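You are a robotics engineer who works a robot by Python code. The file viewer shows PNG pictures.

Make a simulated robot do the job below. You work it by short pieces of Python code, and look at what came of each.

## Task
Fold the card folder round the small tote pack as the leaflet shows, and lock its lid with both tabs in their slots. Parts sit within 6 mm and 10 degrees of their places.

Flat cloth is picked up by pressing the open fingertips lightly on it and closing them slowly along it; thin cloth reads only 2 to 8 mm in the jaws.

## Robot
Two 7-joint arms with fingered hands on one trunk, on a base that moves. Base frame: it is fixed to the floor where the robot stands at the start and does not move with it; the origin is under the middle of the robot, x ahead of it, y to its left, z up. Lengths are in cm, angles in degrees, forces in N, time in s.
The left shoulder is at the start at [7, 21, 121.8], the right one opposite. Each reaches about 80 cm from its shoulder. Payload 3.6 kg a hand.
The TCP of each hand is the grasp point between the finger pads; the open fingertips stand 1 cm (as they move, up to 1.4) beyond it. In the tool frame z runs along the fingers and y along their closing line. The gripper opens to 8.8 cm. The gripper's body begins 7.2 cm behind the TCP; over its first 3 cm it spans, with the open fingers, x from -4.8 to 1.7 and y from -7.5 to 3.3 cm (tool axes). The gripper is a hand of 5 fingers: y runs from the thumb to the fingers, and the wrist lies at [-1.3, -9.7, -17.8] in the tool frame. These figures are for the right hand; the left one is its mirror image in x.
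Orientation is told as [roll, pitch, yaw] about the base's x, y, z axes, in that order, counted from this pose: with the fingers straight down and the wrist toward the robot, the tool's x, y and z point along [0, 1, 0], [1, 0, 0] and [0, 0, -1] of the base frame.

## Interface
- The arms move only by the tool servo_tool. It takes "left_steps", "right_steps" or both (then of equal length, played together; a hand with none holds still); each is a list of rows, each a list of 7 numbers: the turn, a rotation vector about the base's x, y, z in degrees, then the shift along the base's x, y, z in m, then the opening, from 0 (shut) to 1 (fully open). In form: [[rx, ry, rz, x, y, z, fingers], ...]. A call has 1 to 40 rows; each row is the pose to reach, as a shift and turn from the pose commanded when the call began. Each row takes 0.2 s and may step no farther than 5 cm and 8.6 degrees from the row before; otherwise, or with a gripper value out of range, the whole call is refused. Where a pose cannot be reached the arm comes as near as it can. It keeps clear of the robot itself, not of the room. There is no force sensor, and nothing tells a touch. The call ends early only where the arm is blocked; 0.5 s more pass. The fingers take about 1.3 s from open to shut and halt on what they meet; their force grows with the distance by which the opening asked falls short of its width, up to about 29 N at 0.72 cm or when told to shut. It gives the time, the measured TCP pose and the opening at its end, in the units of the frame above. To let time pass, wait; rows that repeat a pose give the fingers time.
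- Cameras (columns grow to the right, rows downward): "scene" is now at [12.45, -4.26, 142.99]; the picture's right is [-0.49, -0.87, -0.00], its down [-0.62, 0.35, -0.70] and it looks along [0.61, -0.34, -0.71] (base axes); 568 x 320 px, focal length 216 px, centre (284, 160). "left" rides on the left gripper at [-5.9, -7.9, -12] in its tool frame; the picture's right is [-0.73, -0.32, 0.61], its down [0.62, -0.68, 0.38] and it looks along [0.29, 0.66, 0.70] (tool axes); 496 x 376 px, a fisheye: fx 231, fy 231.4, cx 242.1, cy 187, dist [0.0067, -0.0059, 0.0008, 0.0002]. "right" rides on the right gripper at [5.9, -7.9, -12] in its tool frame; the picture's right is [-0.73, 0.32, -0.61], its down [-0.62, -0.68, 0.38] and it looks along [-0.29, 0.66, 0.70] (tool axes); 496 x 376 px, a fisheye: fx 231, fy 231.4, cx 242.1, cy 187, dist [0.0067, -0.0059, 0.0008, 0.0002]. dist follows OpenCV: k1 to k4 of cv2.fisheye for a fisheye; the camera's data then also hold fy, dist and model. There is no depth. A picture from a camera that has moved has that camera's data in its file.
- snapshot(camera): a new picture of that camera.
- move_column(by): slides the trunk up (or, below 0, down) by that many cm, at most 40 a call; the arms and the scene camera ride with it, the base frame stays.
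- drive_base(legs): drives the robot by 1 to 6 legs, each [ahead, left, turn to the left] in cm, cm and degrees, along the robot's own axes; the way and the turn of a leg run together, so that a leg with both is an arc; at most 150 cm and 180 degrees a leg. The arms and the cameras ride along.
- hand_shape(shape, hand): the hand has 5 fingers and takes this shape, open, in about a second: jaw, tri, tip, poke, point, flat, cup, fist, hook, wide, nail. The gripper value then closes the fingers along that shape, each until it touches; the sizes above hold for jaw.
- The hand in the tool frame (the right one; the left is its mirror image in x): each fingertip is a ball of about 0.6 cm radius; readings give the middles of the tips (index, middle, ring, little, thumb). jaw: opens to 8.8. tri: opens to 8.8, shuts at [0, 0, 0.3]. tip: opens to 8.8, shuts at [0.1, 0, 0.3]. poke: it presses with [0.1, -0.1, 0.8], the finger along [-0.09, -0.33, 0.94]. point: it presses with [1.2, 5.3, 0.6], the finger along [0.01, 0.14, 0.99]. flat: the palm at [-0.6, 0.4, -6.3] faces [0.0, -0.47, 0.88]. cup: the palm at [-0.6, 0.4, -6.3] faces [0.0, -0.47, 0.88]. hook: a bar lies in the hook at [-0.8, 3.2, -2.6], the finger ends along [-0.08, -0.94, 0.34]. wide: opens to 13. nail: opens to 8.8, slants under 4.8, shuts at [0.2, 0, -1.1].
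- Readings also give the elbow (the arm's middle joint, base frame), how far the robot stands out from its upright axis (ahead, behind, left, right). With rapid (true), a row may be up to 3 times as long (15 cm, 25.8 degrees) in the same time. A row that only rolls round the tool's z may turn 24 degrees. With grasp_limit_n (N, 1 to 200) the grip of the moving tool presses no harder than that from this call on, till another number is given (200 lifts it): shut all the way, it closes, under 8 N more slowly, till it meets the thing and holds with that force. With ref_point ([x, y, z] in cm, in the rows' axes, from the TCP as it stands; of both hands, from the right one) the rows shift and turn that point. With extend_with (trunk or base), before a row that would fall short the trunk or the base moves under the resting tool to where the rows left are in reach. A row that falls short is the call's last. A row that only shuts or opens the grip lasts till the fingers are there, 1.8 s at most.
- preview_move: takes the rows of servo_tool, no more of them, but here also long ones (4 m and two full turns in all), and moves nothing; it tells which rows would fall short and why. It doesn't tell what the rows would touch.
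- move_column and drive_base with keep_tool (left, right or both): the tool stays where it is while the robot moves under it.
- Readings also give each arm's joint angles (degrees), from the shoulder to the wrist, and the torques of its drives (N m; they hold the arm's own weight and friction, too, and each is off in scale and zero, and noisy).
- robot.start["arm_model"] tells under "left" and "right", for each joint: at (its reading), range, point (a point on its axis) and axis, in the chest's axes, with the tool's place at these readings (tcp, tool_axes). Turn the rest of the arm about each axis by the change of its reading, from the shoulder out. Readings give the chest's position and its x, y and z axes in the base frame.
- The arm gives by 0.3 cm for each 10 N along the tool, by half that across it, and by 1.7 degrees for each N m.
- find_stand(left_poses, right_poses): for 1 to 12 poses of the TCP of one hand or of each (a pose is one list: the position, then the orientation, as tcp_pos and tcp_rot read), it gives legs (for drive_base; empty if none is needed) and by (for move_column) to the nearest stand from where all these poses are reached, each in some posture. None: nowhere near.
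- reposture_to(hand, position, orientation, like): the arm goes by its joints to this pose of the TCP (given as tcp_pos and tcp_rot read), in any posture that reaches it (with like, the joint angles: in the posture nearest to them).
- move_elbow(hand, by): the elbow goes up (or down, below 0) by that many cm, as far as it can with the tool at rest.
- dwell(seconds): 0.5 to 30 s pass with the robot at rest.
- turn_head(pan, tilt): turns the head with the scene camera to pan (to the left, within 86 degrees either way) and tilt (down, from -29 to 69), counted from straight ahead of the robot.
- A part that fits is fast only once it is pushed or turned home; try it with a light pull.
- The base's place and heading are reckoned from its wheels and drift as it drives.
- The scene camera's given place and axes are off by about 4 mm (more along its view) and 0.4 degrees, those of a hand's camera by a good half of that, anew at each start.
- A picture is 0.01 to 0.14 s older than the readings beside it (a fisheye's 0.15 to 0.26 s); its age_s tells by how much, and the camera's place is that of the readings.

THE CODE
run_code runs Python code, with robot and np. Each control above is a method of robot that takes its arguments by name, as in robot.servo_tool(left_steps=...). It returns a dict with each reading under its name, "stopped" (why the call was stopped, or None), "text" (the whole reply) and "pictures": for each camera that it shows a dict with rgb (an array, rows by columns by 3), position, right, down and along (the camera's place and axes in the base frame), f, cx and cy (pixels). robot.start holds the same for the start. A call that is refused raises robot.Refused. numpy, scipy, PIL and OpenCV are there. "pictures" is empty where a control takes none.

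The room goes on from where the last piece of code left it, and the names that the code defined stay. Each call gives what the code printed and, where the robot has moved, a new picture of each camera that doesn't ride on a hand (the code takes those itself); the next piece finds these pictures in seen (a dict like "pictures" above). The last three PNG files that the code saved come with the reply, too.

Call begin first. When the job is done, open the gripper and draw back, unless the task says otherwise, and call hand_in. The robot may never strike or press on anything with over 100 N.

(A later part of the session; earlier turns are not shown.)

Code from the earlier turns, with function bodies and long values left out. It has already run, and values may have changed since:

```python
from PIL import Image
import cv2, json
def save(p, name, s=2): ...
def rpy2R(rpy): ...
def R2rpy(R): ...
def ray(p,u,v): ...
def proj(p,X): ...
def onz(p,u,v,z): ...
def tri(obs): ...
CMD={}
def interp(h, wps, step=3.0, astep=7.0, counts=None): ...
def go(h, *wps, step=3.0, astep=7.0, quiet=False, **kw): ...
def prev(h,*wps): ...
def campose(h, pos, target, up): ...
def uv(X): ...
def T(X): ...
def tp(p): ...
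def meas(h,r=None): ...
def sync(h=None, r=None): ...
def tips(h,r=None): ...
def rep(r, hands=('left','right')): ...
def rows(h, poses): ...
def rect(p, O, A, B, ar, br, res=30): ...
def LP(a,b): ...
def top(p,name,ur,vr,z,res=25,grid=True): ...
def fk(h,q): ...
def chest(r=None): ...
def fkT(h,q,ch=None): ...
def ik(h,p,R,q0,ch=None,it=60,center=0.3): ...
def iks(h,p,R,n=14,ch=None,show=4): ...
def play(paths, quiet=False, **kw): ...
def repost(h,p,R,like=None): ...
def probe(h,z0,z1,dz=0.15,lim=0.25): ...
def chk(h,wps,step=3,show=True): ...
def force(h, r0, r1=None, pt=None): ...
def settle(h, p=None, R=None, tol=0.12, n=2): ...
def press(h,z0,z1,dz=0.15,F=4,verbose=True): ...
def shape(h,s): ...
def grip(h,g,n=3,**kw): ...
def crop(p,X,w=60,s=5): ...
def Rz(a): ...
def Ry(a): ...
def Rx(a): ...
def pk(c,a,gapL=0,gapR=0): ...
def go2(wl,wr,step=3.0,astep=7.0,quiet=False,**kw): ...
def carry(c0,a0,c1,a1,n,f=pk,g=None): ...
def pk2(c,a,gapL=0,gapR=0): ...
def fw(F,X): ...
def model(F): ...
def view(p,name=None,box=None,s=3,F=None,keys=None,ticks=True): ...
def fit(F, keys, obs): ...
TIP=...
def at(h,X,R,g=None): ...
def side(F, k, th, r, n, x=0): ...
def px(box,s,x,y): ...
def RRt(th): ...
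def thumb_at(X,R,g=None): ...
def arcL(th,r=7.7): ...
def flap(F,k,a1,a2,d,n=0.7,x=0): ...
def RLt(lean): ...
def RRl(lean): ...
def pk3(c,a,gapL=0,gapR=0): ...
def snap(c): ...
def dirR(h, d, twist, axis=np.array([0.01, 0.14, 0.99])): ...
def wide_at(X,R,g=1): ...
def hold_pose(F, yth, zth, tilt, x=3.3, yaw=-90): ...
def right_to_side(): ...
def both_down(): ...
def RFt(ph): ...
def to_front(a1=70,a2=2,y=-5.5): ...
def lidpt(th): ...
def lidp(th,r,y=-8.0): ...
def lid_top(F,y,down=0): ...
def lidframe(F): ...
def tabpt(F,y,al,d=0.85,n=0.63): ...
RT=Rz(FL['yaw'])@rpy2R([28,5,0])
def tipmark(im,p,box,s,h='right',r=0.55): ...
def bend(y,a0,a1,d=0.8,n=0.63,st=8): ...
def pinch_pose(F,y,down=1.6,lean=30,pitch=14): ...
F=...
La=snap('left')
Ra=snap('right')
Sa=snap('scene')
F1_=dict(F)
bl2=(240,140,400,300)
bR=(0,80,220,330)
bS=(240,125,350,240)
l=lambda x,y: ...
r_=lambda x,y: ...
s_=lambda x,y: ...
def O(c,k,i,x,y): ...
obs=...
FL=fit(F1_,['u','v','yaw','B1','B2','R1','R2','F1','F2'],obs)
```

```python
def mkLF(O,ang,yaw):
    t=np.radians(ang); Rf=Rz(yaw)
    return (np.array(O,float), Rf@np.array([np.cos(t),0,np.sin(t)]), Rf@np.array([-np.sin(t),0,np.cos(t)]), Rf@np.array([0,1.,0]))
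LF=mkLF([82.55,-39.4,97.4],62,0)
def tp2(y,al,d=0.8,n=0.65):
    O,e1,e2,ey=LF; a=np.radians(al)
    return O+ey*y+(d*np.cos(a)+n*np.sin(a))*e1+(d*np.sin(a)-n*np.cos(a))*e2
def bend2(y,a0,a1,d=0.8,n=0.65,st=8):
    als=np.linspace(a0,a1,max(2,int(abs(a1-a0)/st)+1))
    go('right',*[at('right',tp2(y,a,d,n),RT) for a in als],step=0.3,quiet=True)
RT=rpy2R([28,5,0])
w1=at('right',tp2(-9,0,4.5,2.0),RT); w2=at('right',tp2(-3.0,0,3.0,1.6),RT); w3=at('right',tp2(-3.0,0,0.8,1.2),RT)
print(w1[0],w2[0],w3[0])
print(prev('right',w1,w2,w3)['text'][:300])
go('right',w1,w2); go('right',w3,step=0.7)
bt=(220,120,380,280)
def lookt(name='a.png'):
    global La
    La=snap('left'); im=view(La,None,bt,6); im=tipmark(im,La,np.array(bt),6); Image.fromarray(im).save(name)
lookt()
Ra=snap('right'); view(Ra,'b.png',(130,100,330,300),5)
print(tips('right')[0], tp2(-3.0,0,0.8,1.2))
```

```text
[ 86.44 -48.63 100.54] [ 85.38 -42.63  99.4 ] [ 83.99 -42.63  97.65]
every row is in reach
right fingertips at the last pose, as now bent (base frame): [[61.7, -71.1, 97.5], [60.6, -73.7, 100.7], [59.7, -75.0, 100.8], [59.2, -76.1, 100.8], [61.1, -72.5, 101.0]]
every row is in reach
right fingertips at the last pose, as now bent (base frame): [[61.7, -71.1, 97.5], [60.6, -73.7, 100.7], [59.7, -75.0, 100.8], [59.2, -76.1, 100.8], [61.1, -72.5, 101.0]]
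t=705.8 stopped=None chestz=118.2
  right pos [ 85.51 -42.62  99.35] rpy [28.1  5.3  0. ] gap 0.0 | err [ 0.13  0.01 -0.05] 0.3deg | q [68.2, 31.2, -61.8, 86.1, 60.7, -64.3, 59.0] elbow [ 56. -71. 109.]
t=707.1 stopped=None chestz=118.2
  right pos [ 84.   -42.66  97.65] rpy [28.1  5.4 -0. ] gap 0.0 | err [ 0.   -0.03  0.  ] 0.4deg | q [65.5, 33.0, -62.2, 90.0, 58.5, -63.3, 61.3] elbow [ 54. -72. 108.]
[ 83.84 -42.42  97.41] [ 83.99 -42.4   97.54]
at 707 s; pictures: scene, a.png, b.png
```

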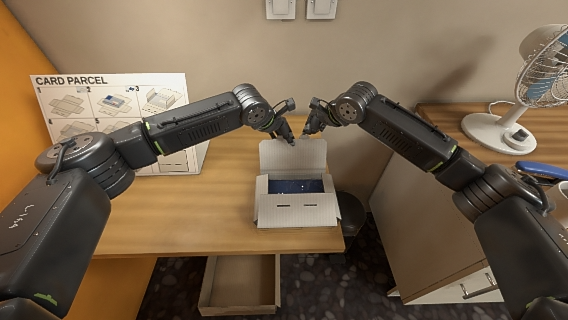

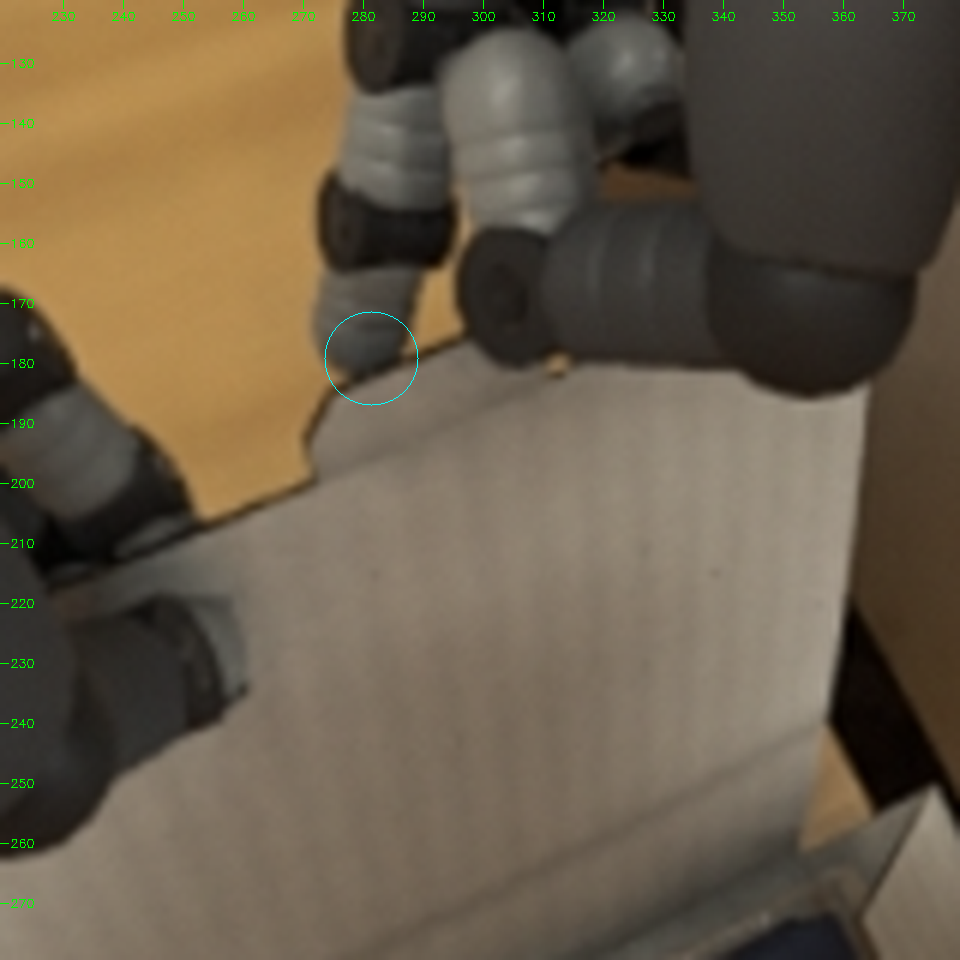

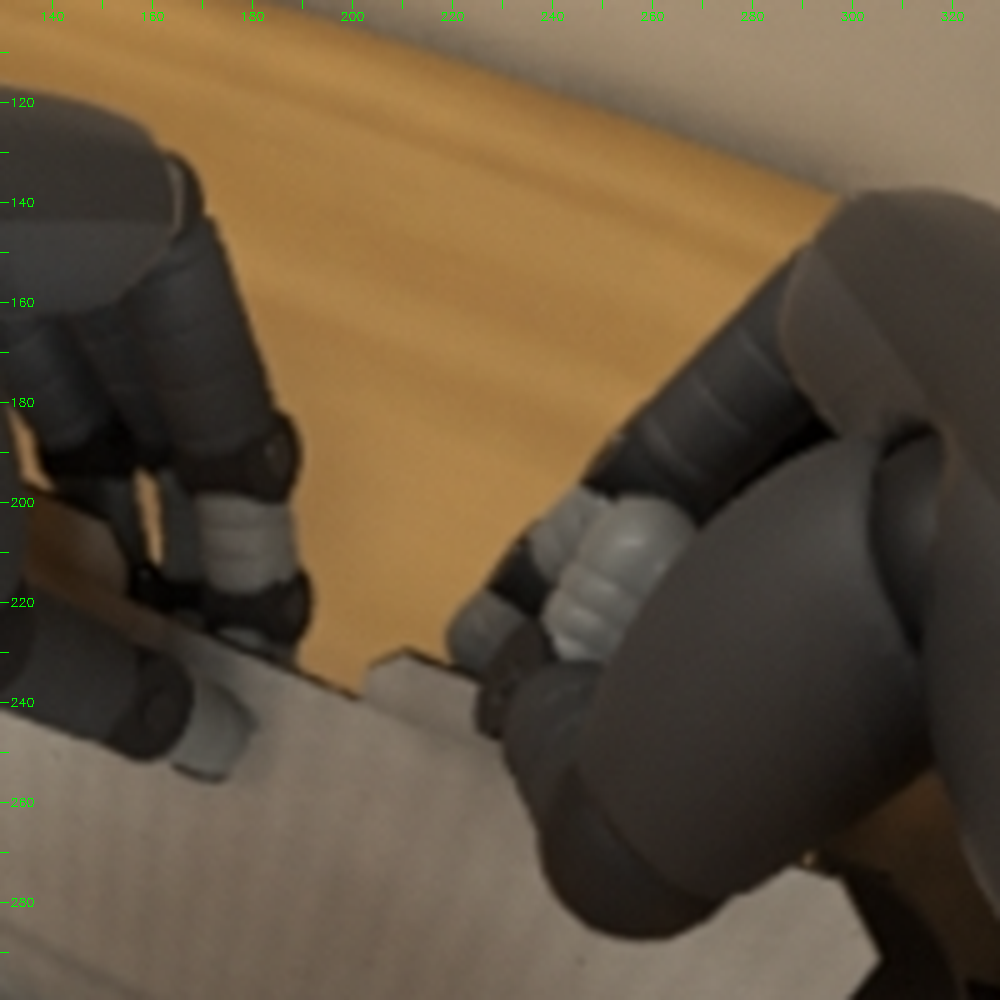

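```python
go('right',at('right',tp2(-2.9,0,0.72,0.7),RT),step=0.3,quiet=True)
bend2(-2.9,0,50,d=0.72)
lookt()
Ra=snap('right'); view(Ra,'b.png',(130,130,330,330),5)
print(tips('right')[0], tp2(-2.9,50,0.72)); print(meas('left')[0],CMD['left'][0])
```

```text
[ 83.16 -42.35  98.21] [ 82.88 -42.3   98.31]
[ 81.8  -39.24  96.47] [ 81.7  -39.35  96.32]
at 710 s; pictures: scene, a.png, b.png
```

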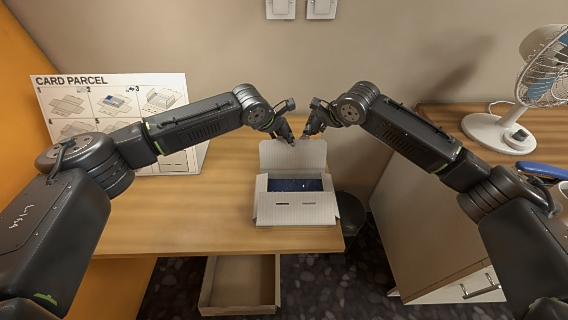

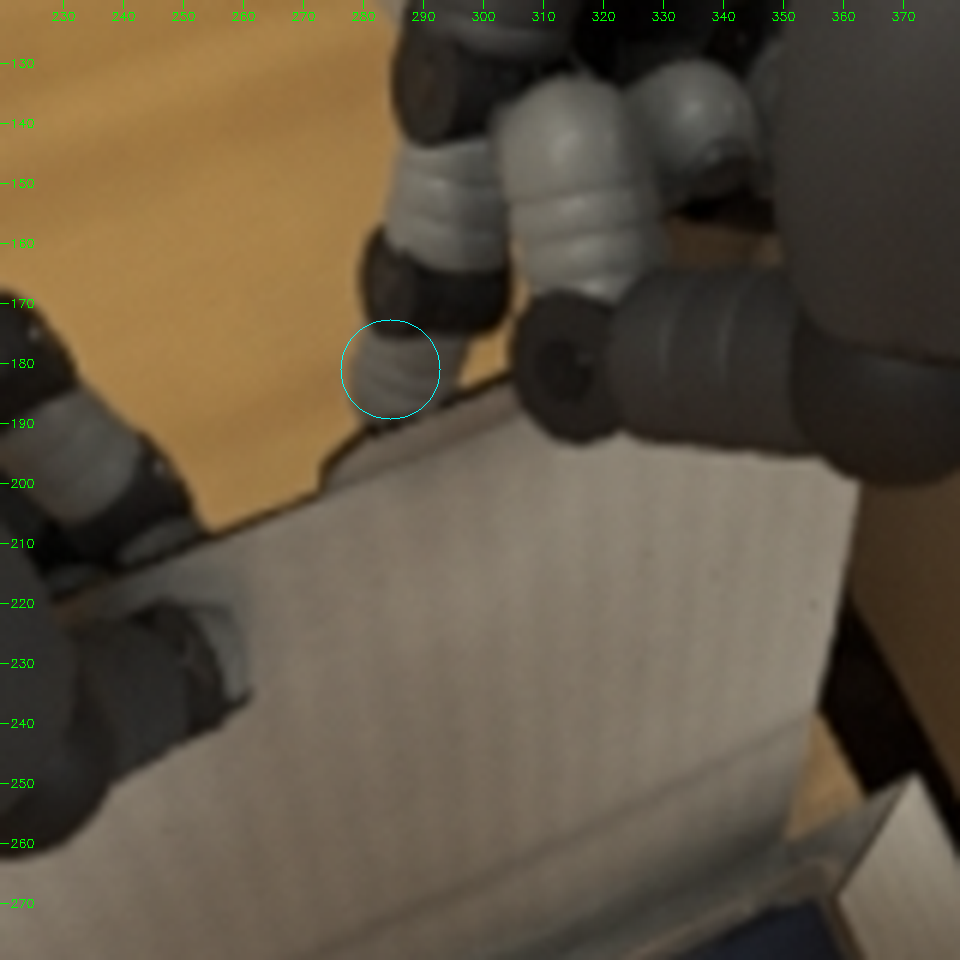

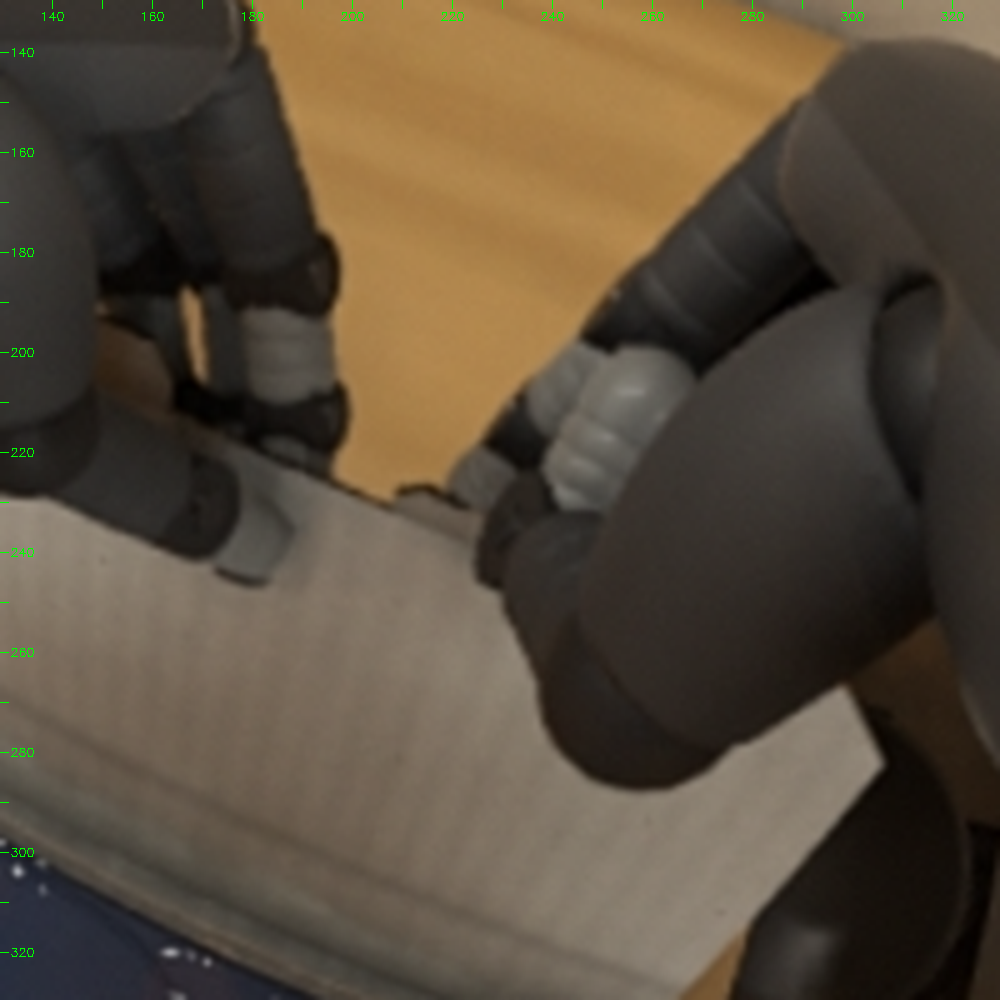

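```python
bend2(-2.9,50,95,d=0.72)
def lookt(name='a.png',Fm=None):
    global La
    La=snap('left'); im=view(La,None,bt,6)
    X=CMD['right'][0]+CMD['right'][1]@TIP[('right','poke')]
    q=(proj(La,X)+0.5-np.array(bt[:2]))*6; cv2.circle(im,(int(q[0]),int(q[1])),int(0.55/np.linalg.norm(X-La['position'])*La['f']*6),(0,255,255),1)
    Image.fromarray(im).save(name)
lookt()
Ra=snap('right'); view(Ra,'b.png',(130,130,330,330),5)
print(tips('right')[0], tp2(-2.9,95,0.72)); print(meas('left')[0],CMD['left'][0],meas('right')[0],CMD['right'][0])
```

```text
[ 82.08 -42.37  98.44] [ 82.14 -42.3   98.28]
[ 81.82 -39.18  96.44] [ 81.7  -39.35  96.32] [ 82.26 -42.63  98.47] [ 82.15 -42.53  98.39]
at 712 s; pictures: scene, a.png, b.png
```

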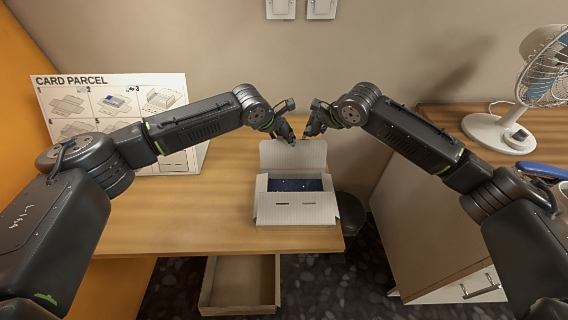

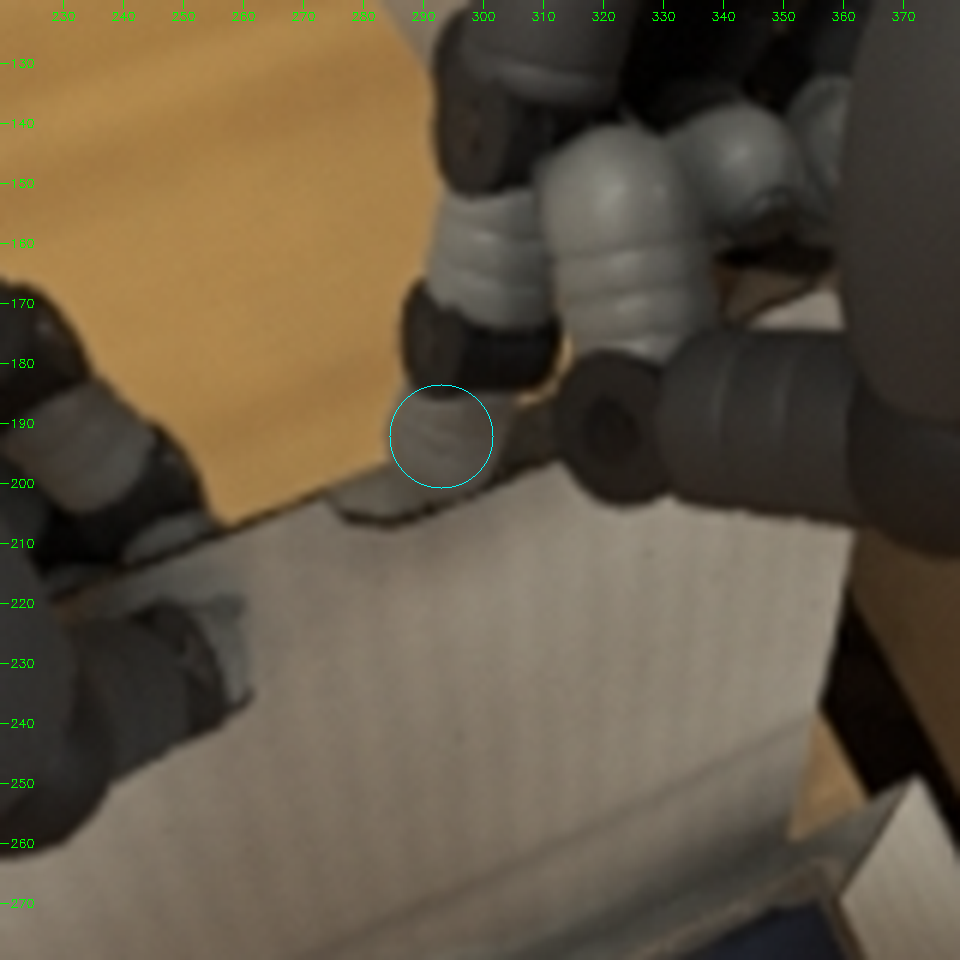

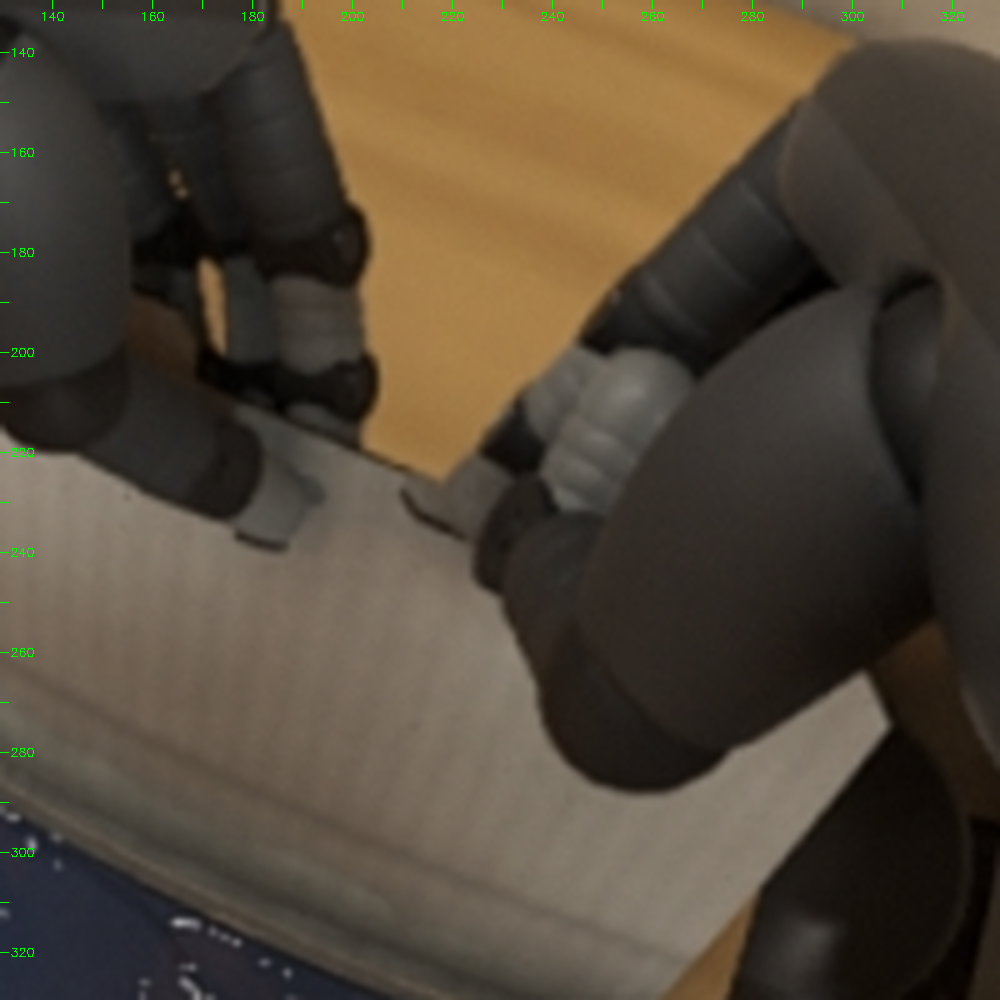

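```python
def tabpoly(LF,yc,al):
    O,e1,e2,ey=LF; a=np.radians(al); t=e1*np.cos(a)+e2*np.sin(a); c=O+ey*yc
    return np.array([c+1.48*ey,c+0.75*t+1.48*ey,c+1.2*t+1.1*ey,c+1.2*t-1.1*ey,c+0.75*t-1.48*ey,c-1.48*ey])
def tabview(p,box,s,yc,als,anchor=None,ai=0,name='a.png'):
    im=view(p,None,box,s); cols=[(255,0,0),(0,255,0),(0,128,255),(255,255,0)]
    off=np.zeros(2)
    if anchor is not None: off=np.array(anchor)-proj(p,tabpoly(LF,yc,0)[ai]); print('off',off)
    for al,c in zip(als,cols):
        q=(proj(p,tabpoly(LF,yc,al))+off+0.5-box[:2])*s-0.5
        cv2.polylines(im,[np.round(q*8).astype(np.int32)],False,c,1,cv2.LINE_AA,3)
    Image.fromarray(im).save(name)
tabview(La,(255,170,335,230),12,-3.27,[70,90,110],px(bt,6,326,492))
tabview(Ra,(190,205,250,255),16,-3.27,[70,90,110],px((130,130),5,402,468),name='b.png')
```

```text
off [0.27 2.63]
off [-7.14 -1.36]
at 712 s; pictures: a.png, b.png
```

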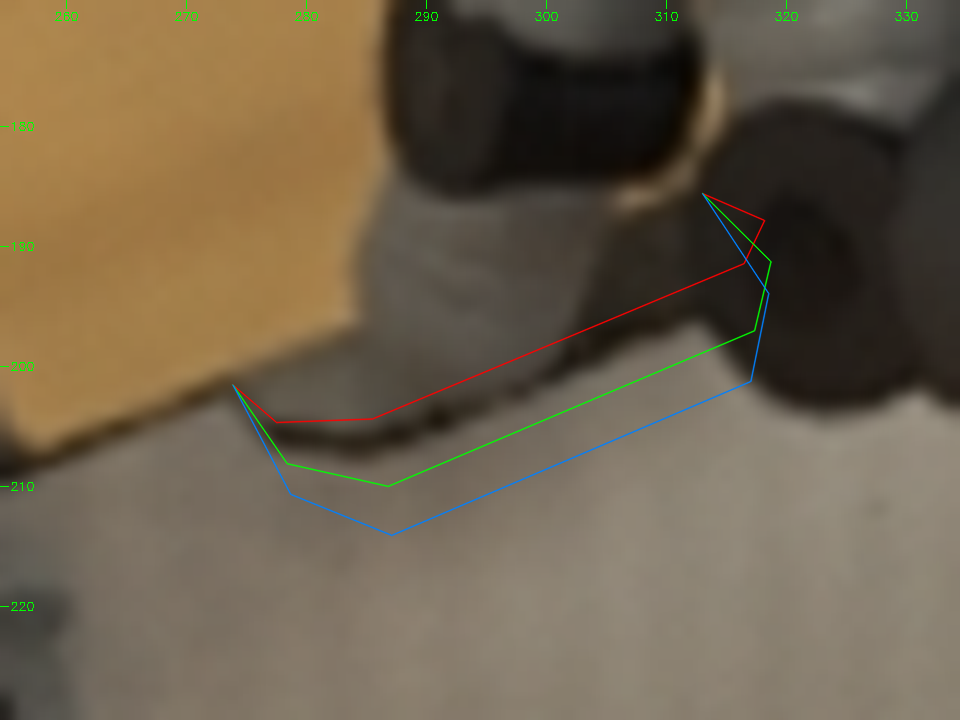

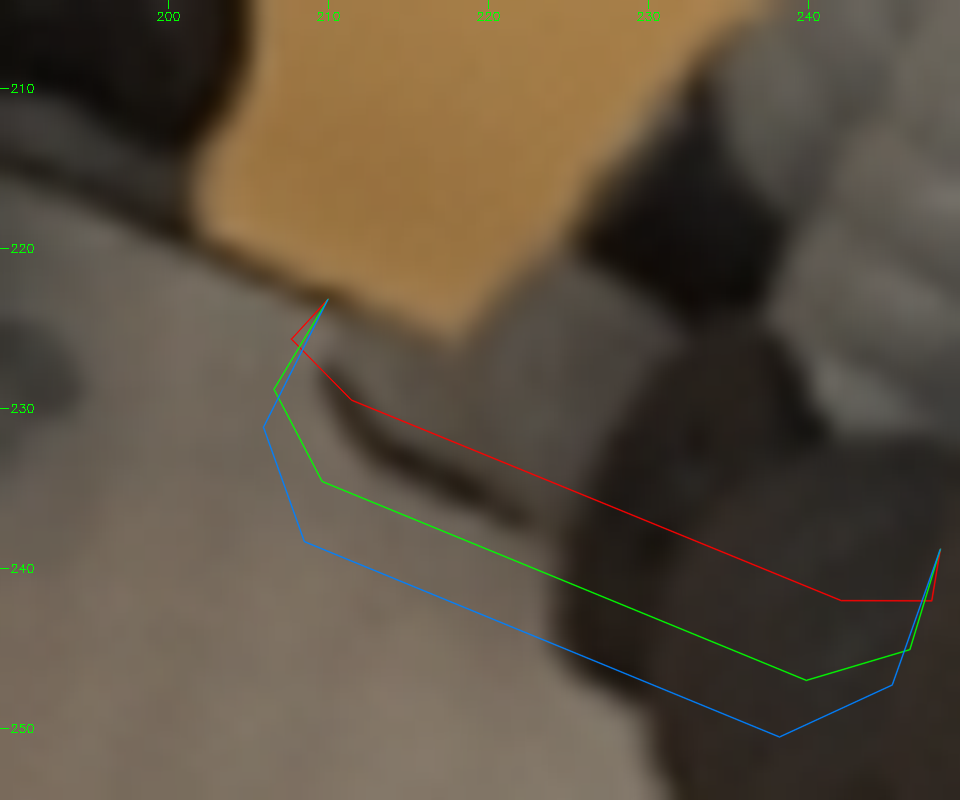

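```python
LF=mkLF([82.33,-39.35,97.38],63,0)
bend2(-2.9,85,118,d=0.72,n=0.6)
La=snap('left'); Ra=snap('right')
tabview(La,(255,170,335,230),12,-3.27,[90,110,130])
tabview(Ra,(190,205,250,255),16,-3.27,[90,110,130],name='b.png')
view(La,'c.png',(160,100,460,376),3)
print(meas('left')[0],CMD['left'][0],meas('right')[0],CMD['right'][0])
```

```text
[ 81.74 -39.27  96.33] [ 81.7  -39.35  96.32] [ 81.76 -42.44  98.37] [ 81.61 -42.48  98.07]
at 715 s; pictures: scene, a.png, b.png, c.png
```

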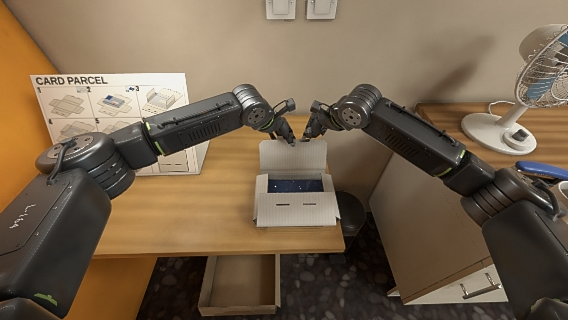

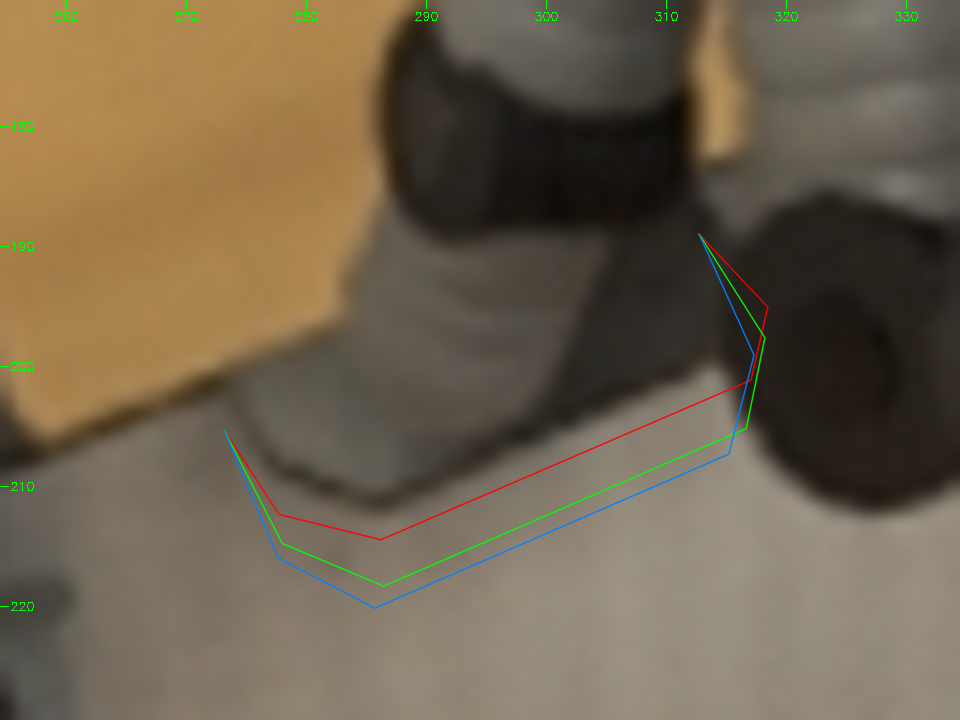

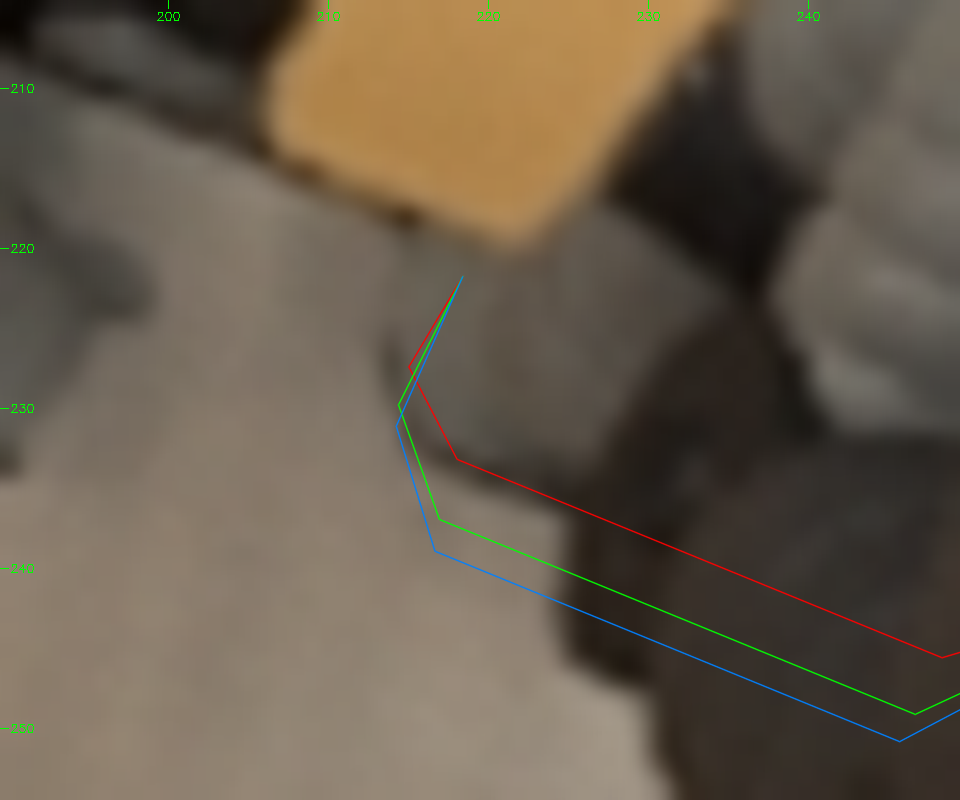

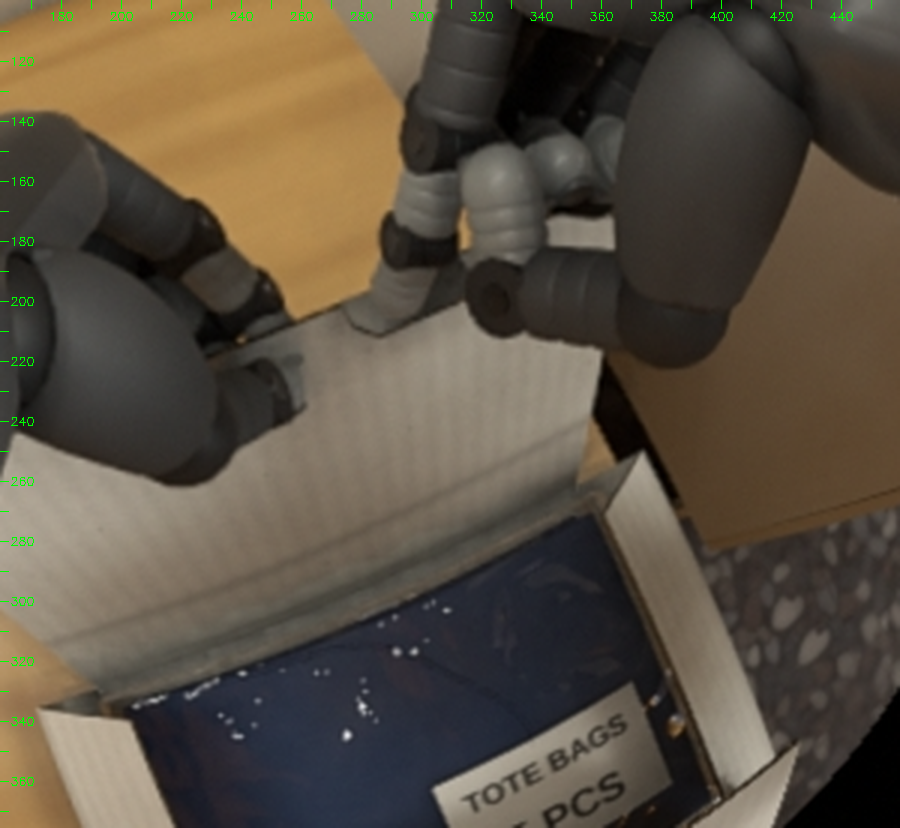

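```python
X0=CMD['right'][0]+CMD['right'][1]@TIP[('right','poke')]
go('right',at('right',X0+[0.8,0,1.2],RT),at('right',X0+[2,-2,3],RT),step=0.6,quiet=True)
La=snap('left'); Ra=snap('right')
LF=mkLF([82.55,-39.4,97.4],62,0)
tabview(La,(255,170,335,230),12,-3.27,[60,75,90])
view(Ra,'b.png',(150,200,270,300),8)
```

```text
at 717 s; pictures: scene, a.png, b.png
```

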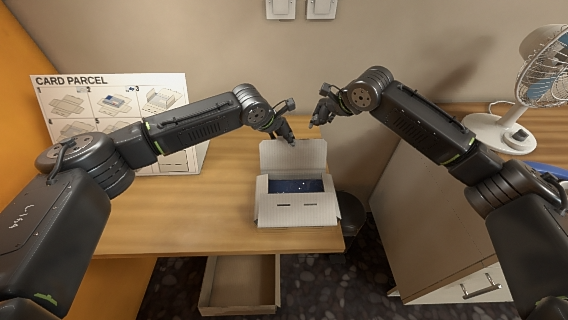

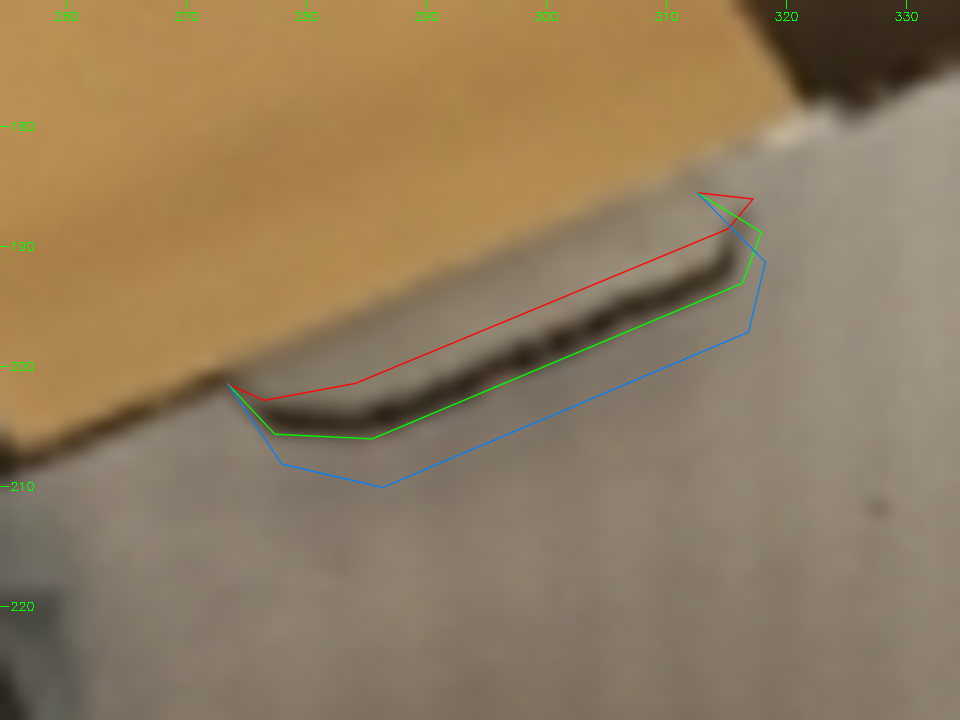

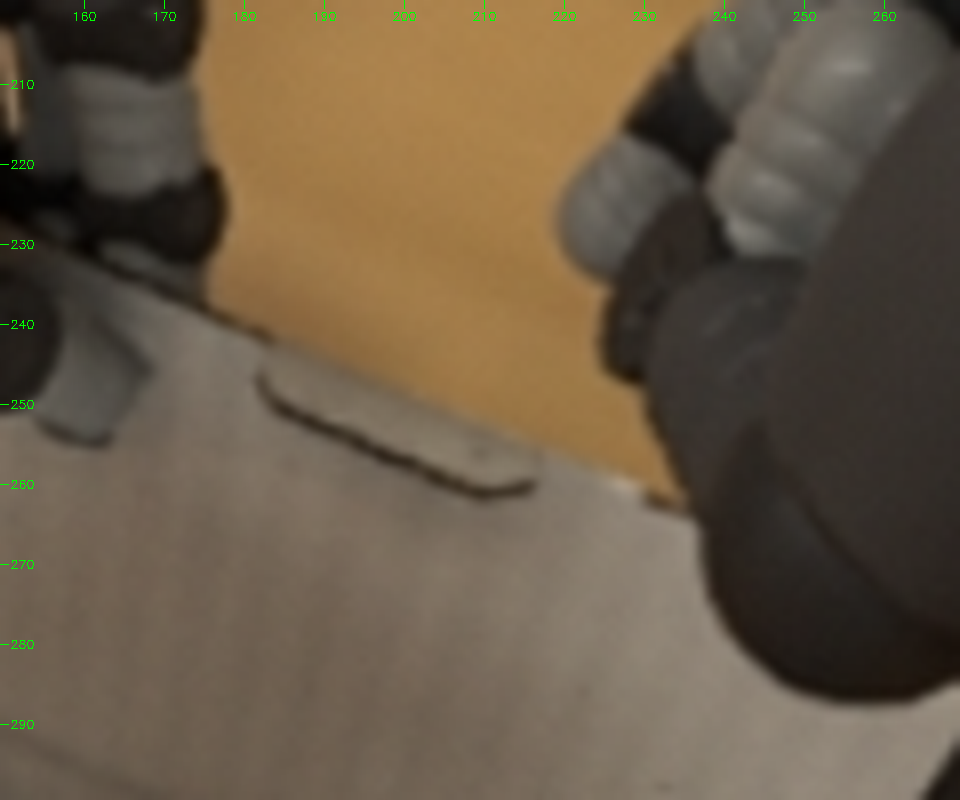

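```python
LF=mkLF([82.45,-39.35,97.4],62,0)
go('right',at('right',tp2(-2.9,70,0.8,1.6),RT),step=0.8,quiet=True)
bend2(-2.9,70,135,d=0.82,n=0.6)
La=snap('left'); Ra=snap('right')
LF=mkLF([82.55,-39.4,97.4],62,0)
tabview(La,(255,170,335,230),12,-3.27,[100,115,130])
view(Ra,'b.png',(170,190,270,270),10)
print(meas('left')[0],CMD['left'][0],meas('right')[0],CMD['right'][0])
```

```text
[ 81.58 -39.15  96.33] [ 81.7  -39.35  96.32] [ 81.48 -42.51  97.99] [ 81.5  -42.48  97.84]
at 722 s; pictures: scene, a.png, b.png
```

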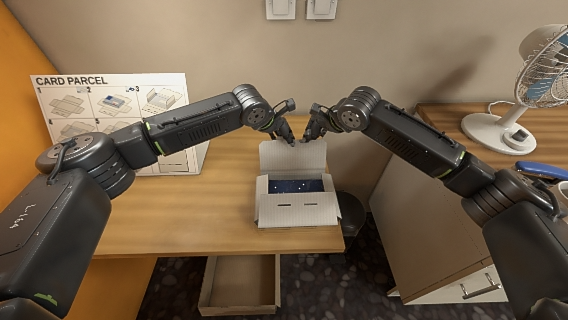

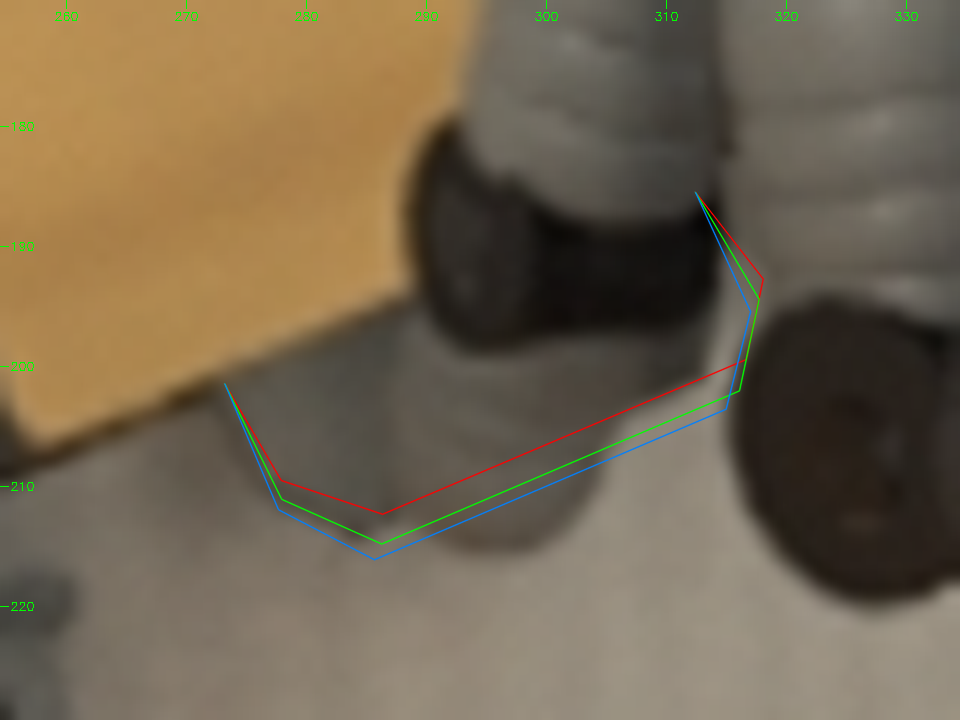

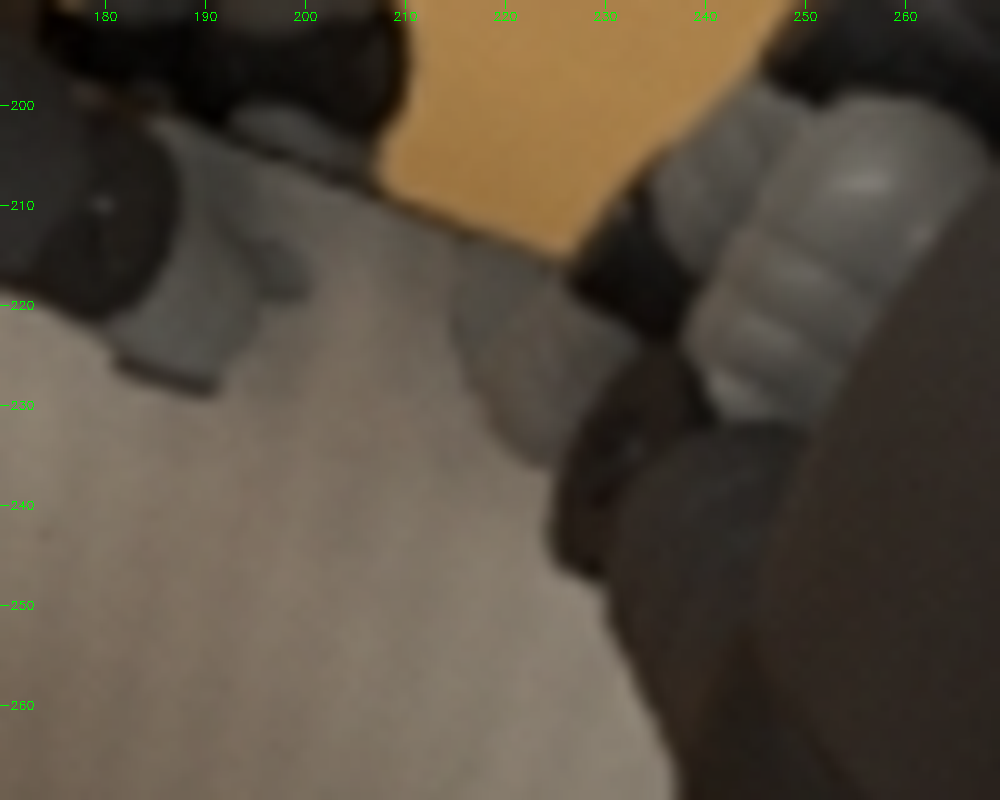

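```python
X0=CMD['right'][0]+CMD['right'][1]@TIP[('right','poke')]
go('right',at('right',X0+[0.1,0,0.6],RT),at('right',X0+[0.8,0,1.6],RT),at('right',X0+[2.3,-2,3.3],RT),step=0.6,quiet=True)
La=snap('left'); Ra=snap('right')
tabview(La,(255,170,335,230),12,-3.27,[75,90,105])
view(Ra,'b.png',(150,200,270,300),8)
view(La,'c.png',(160,100,460,376),3)
```

```text
at 724 s; pictures: scene, a.png, b.png, c.png
```

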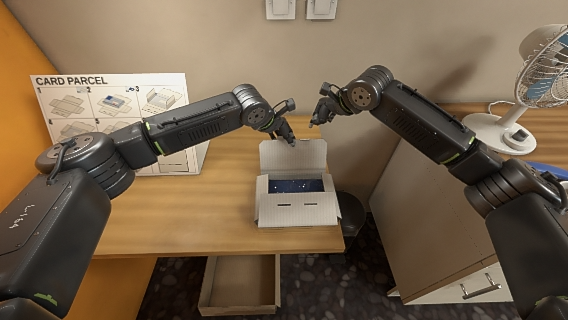

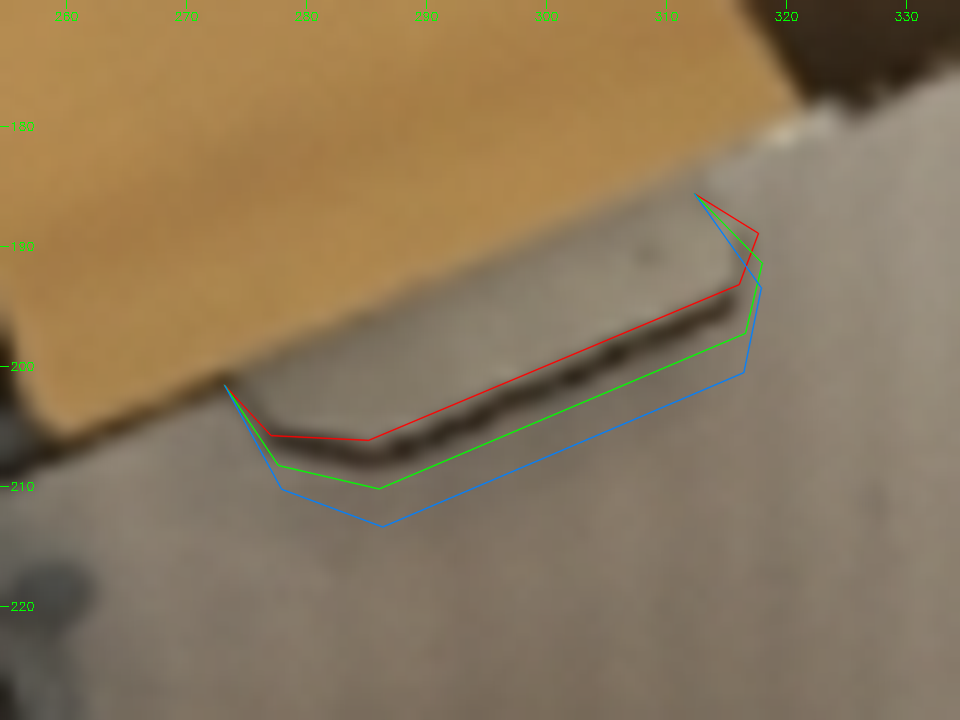

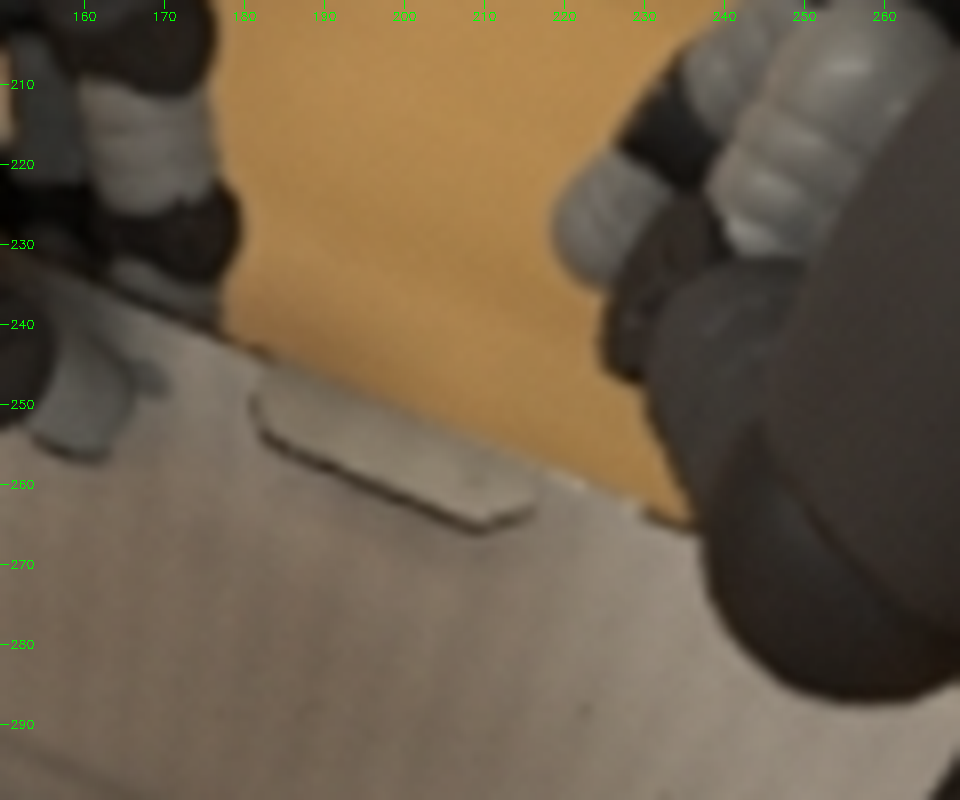

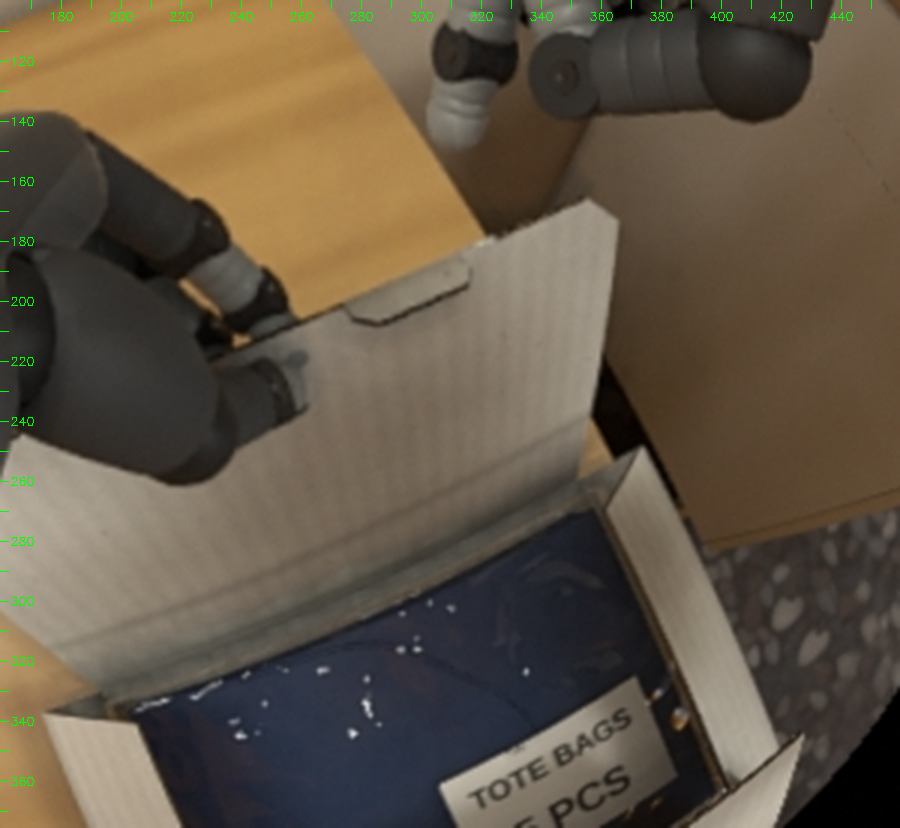

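```python
LF=mkLF([82.45,-39.35,97.4],62,0)
go('right',at('right',tp2(-2.9,85,0.75,1.6),RT),step=0.8,quiet=True)
bend2(-2.9,85,130,d=0.74,n=0.6)
go('right',(np.array([81.62,-42.48,97.72]),RT,None),step=0.1,quiet=True)
La=snap('left')
LF=mkLF([82.55,-39.4,97.4],62,0)
tabview(La,(255,170,335,230),12,-3.27,[100,115,130])
print(meas('left')[0],CMD['left'][0],meas('right')[0],CMD['right'][0])
X0=CMD['right'][0]+CMD['right'][1]@TIP[('right','poke')]
go('right',at('right',X0+[0.0,0,0.6],RT),at('right',X0+[0.7,0,1.7],RT),at('right',X0+[2.2,-2,3.4],RT),step=0.6,quiet=True)
La=snap('left')
tabview(La,(255,170,335,230),12,-3.27,[75,90,105],name='b.png')
```

```text
[ 81.7  -39.11  96.39] [ 81.7  -39.35  96.32] [ 81.67 -42.38  97.83] [ 81.62 -42.48  97.72]
at 731 s; pictures: scene, a.png, b.png
```

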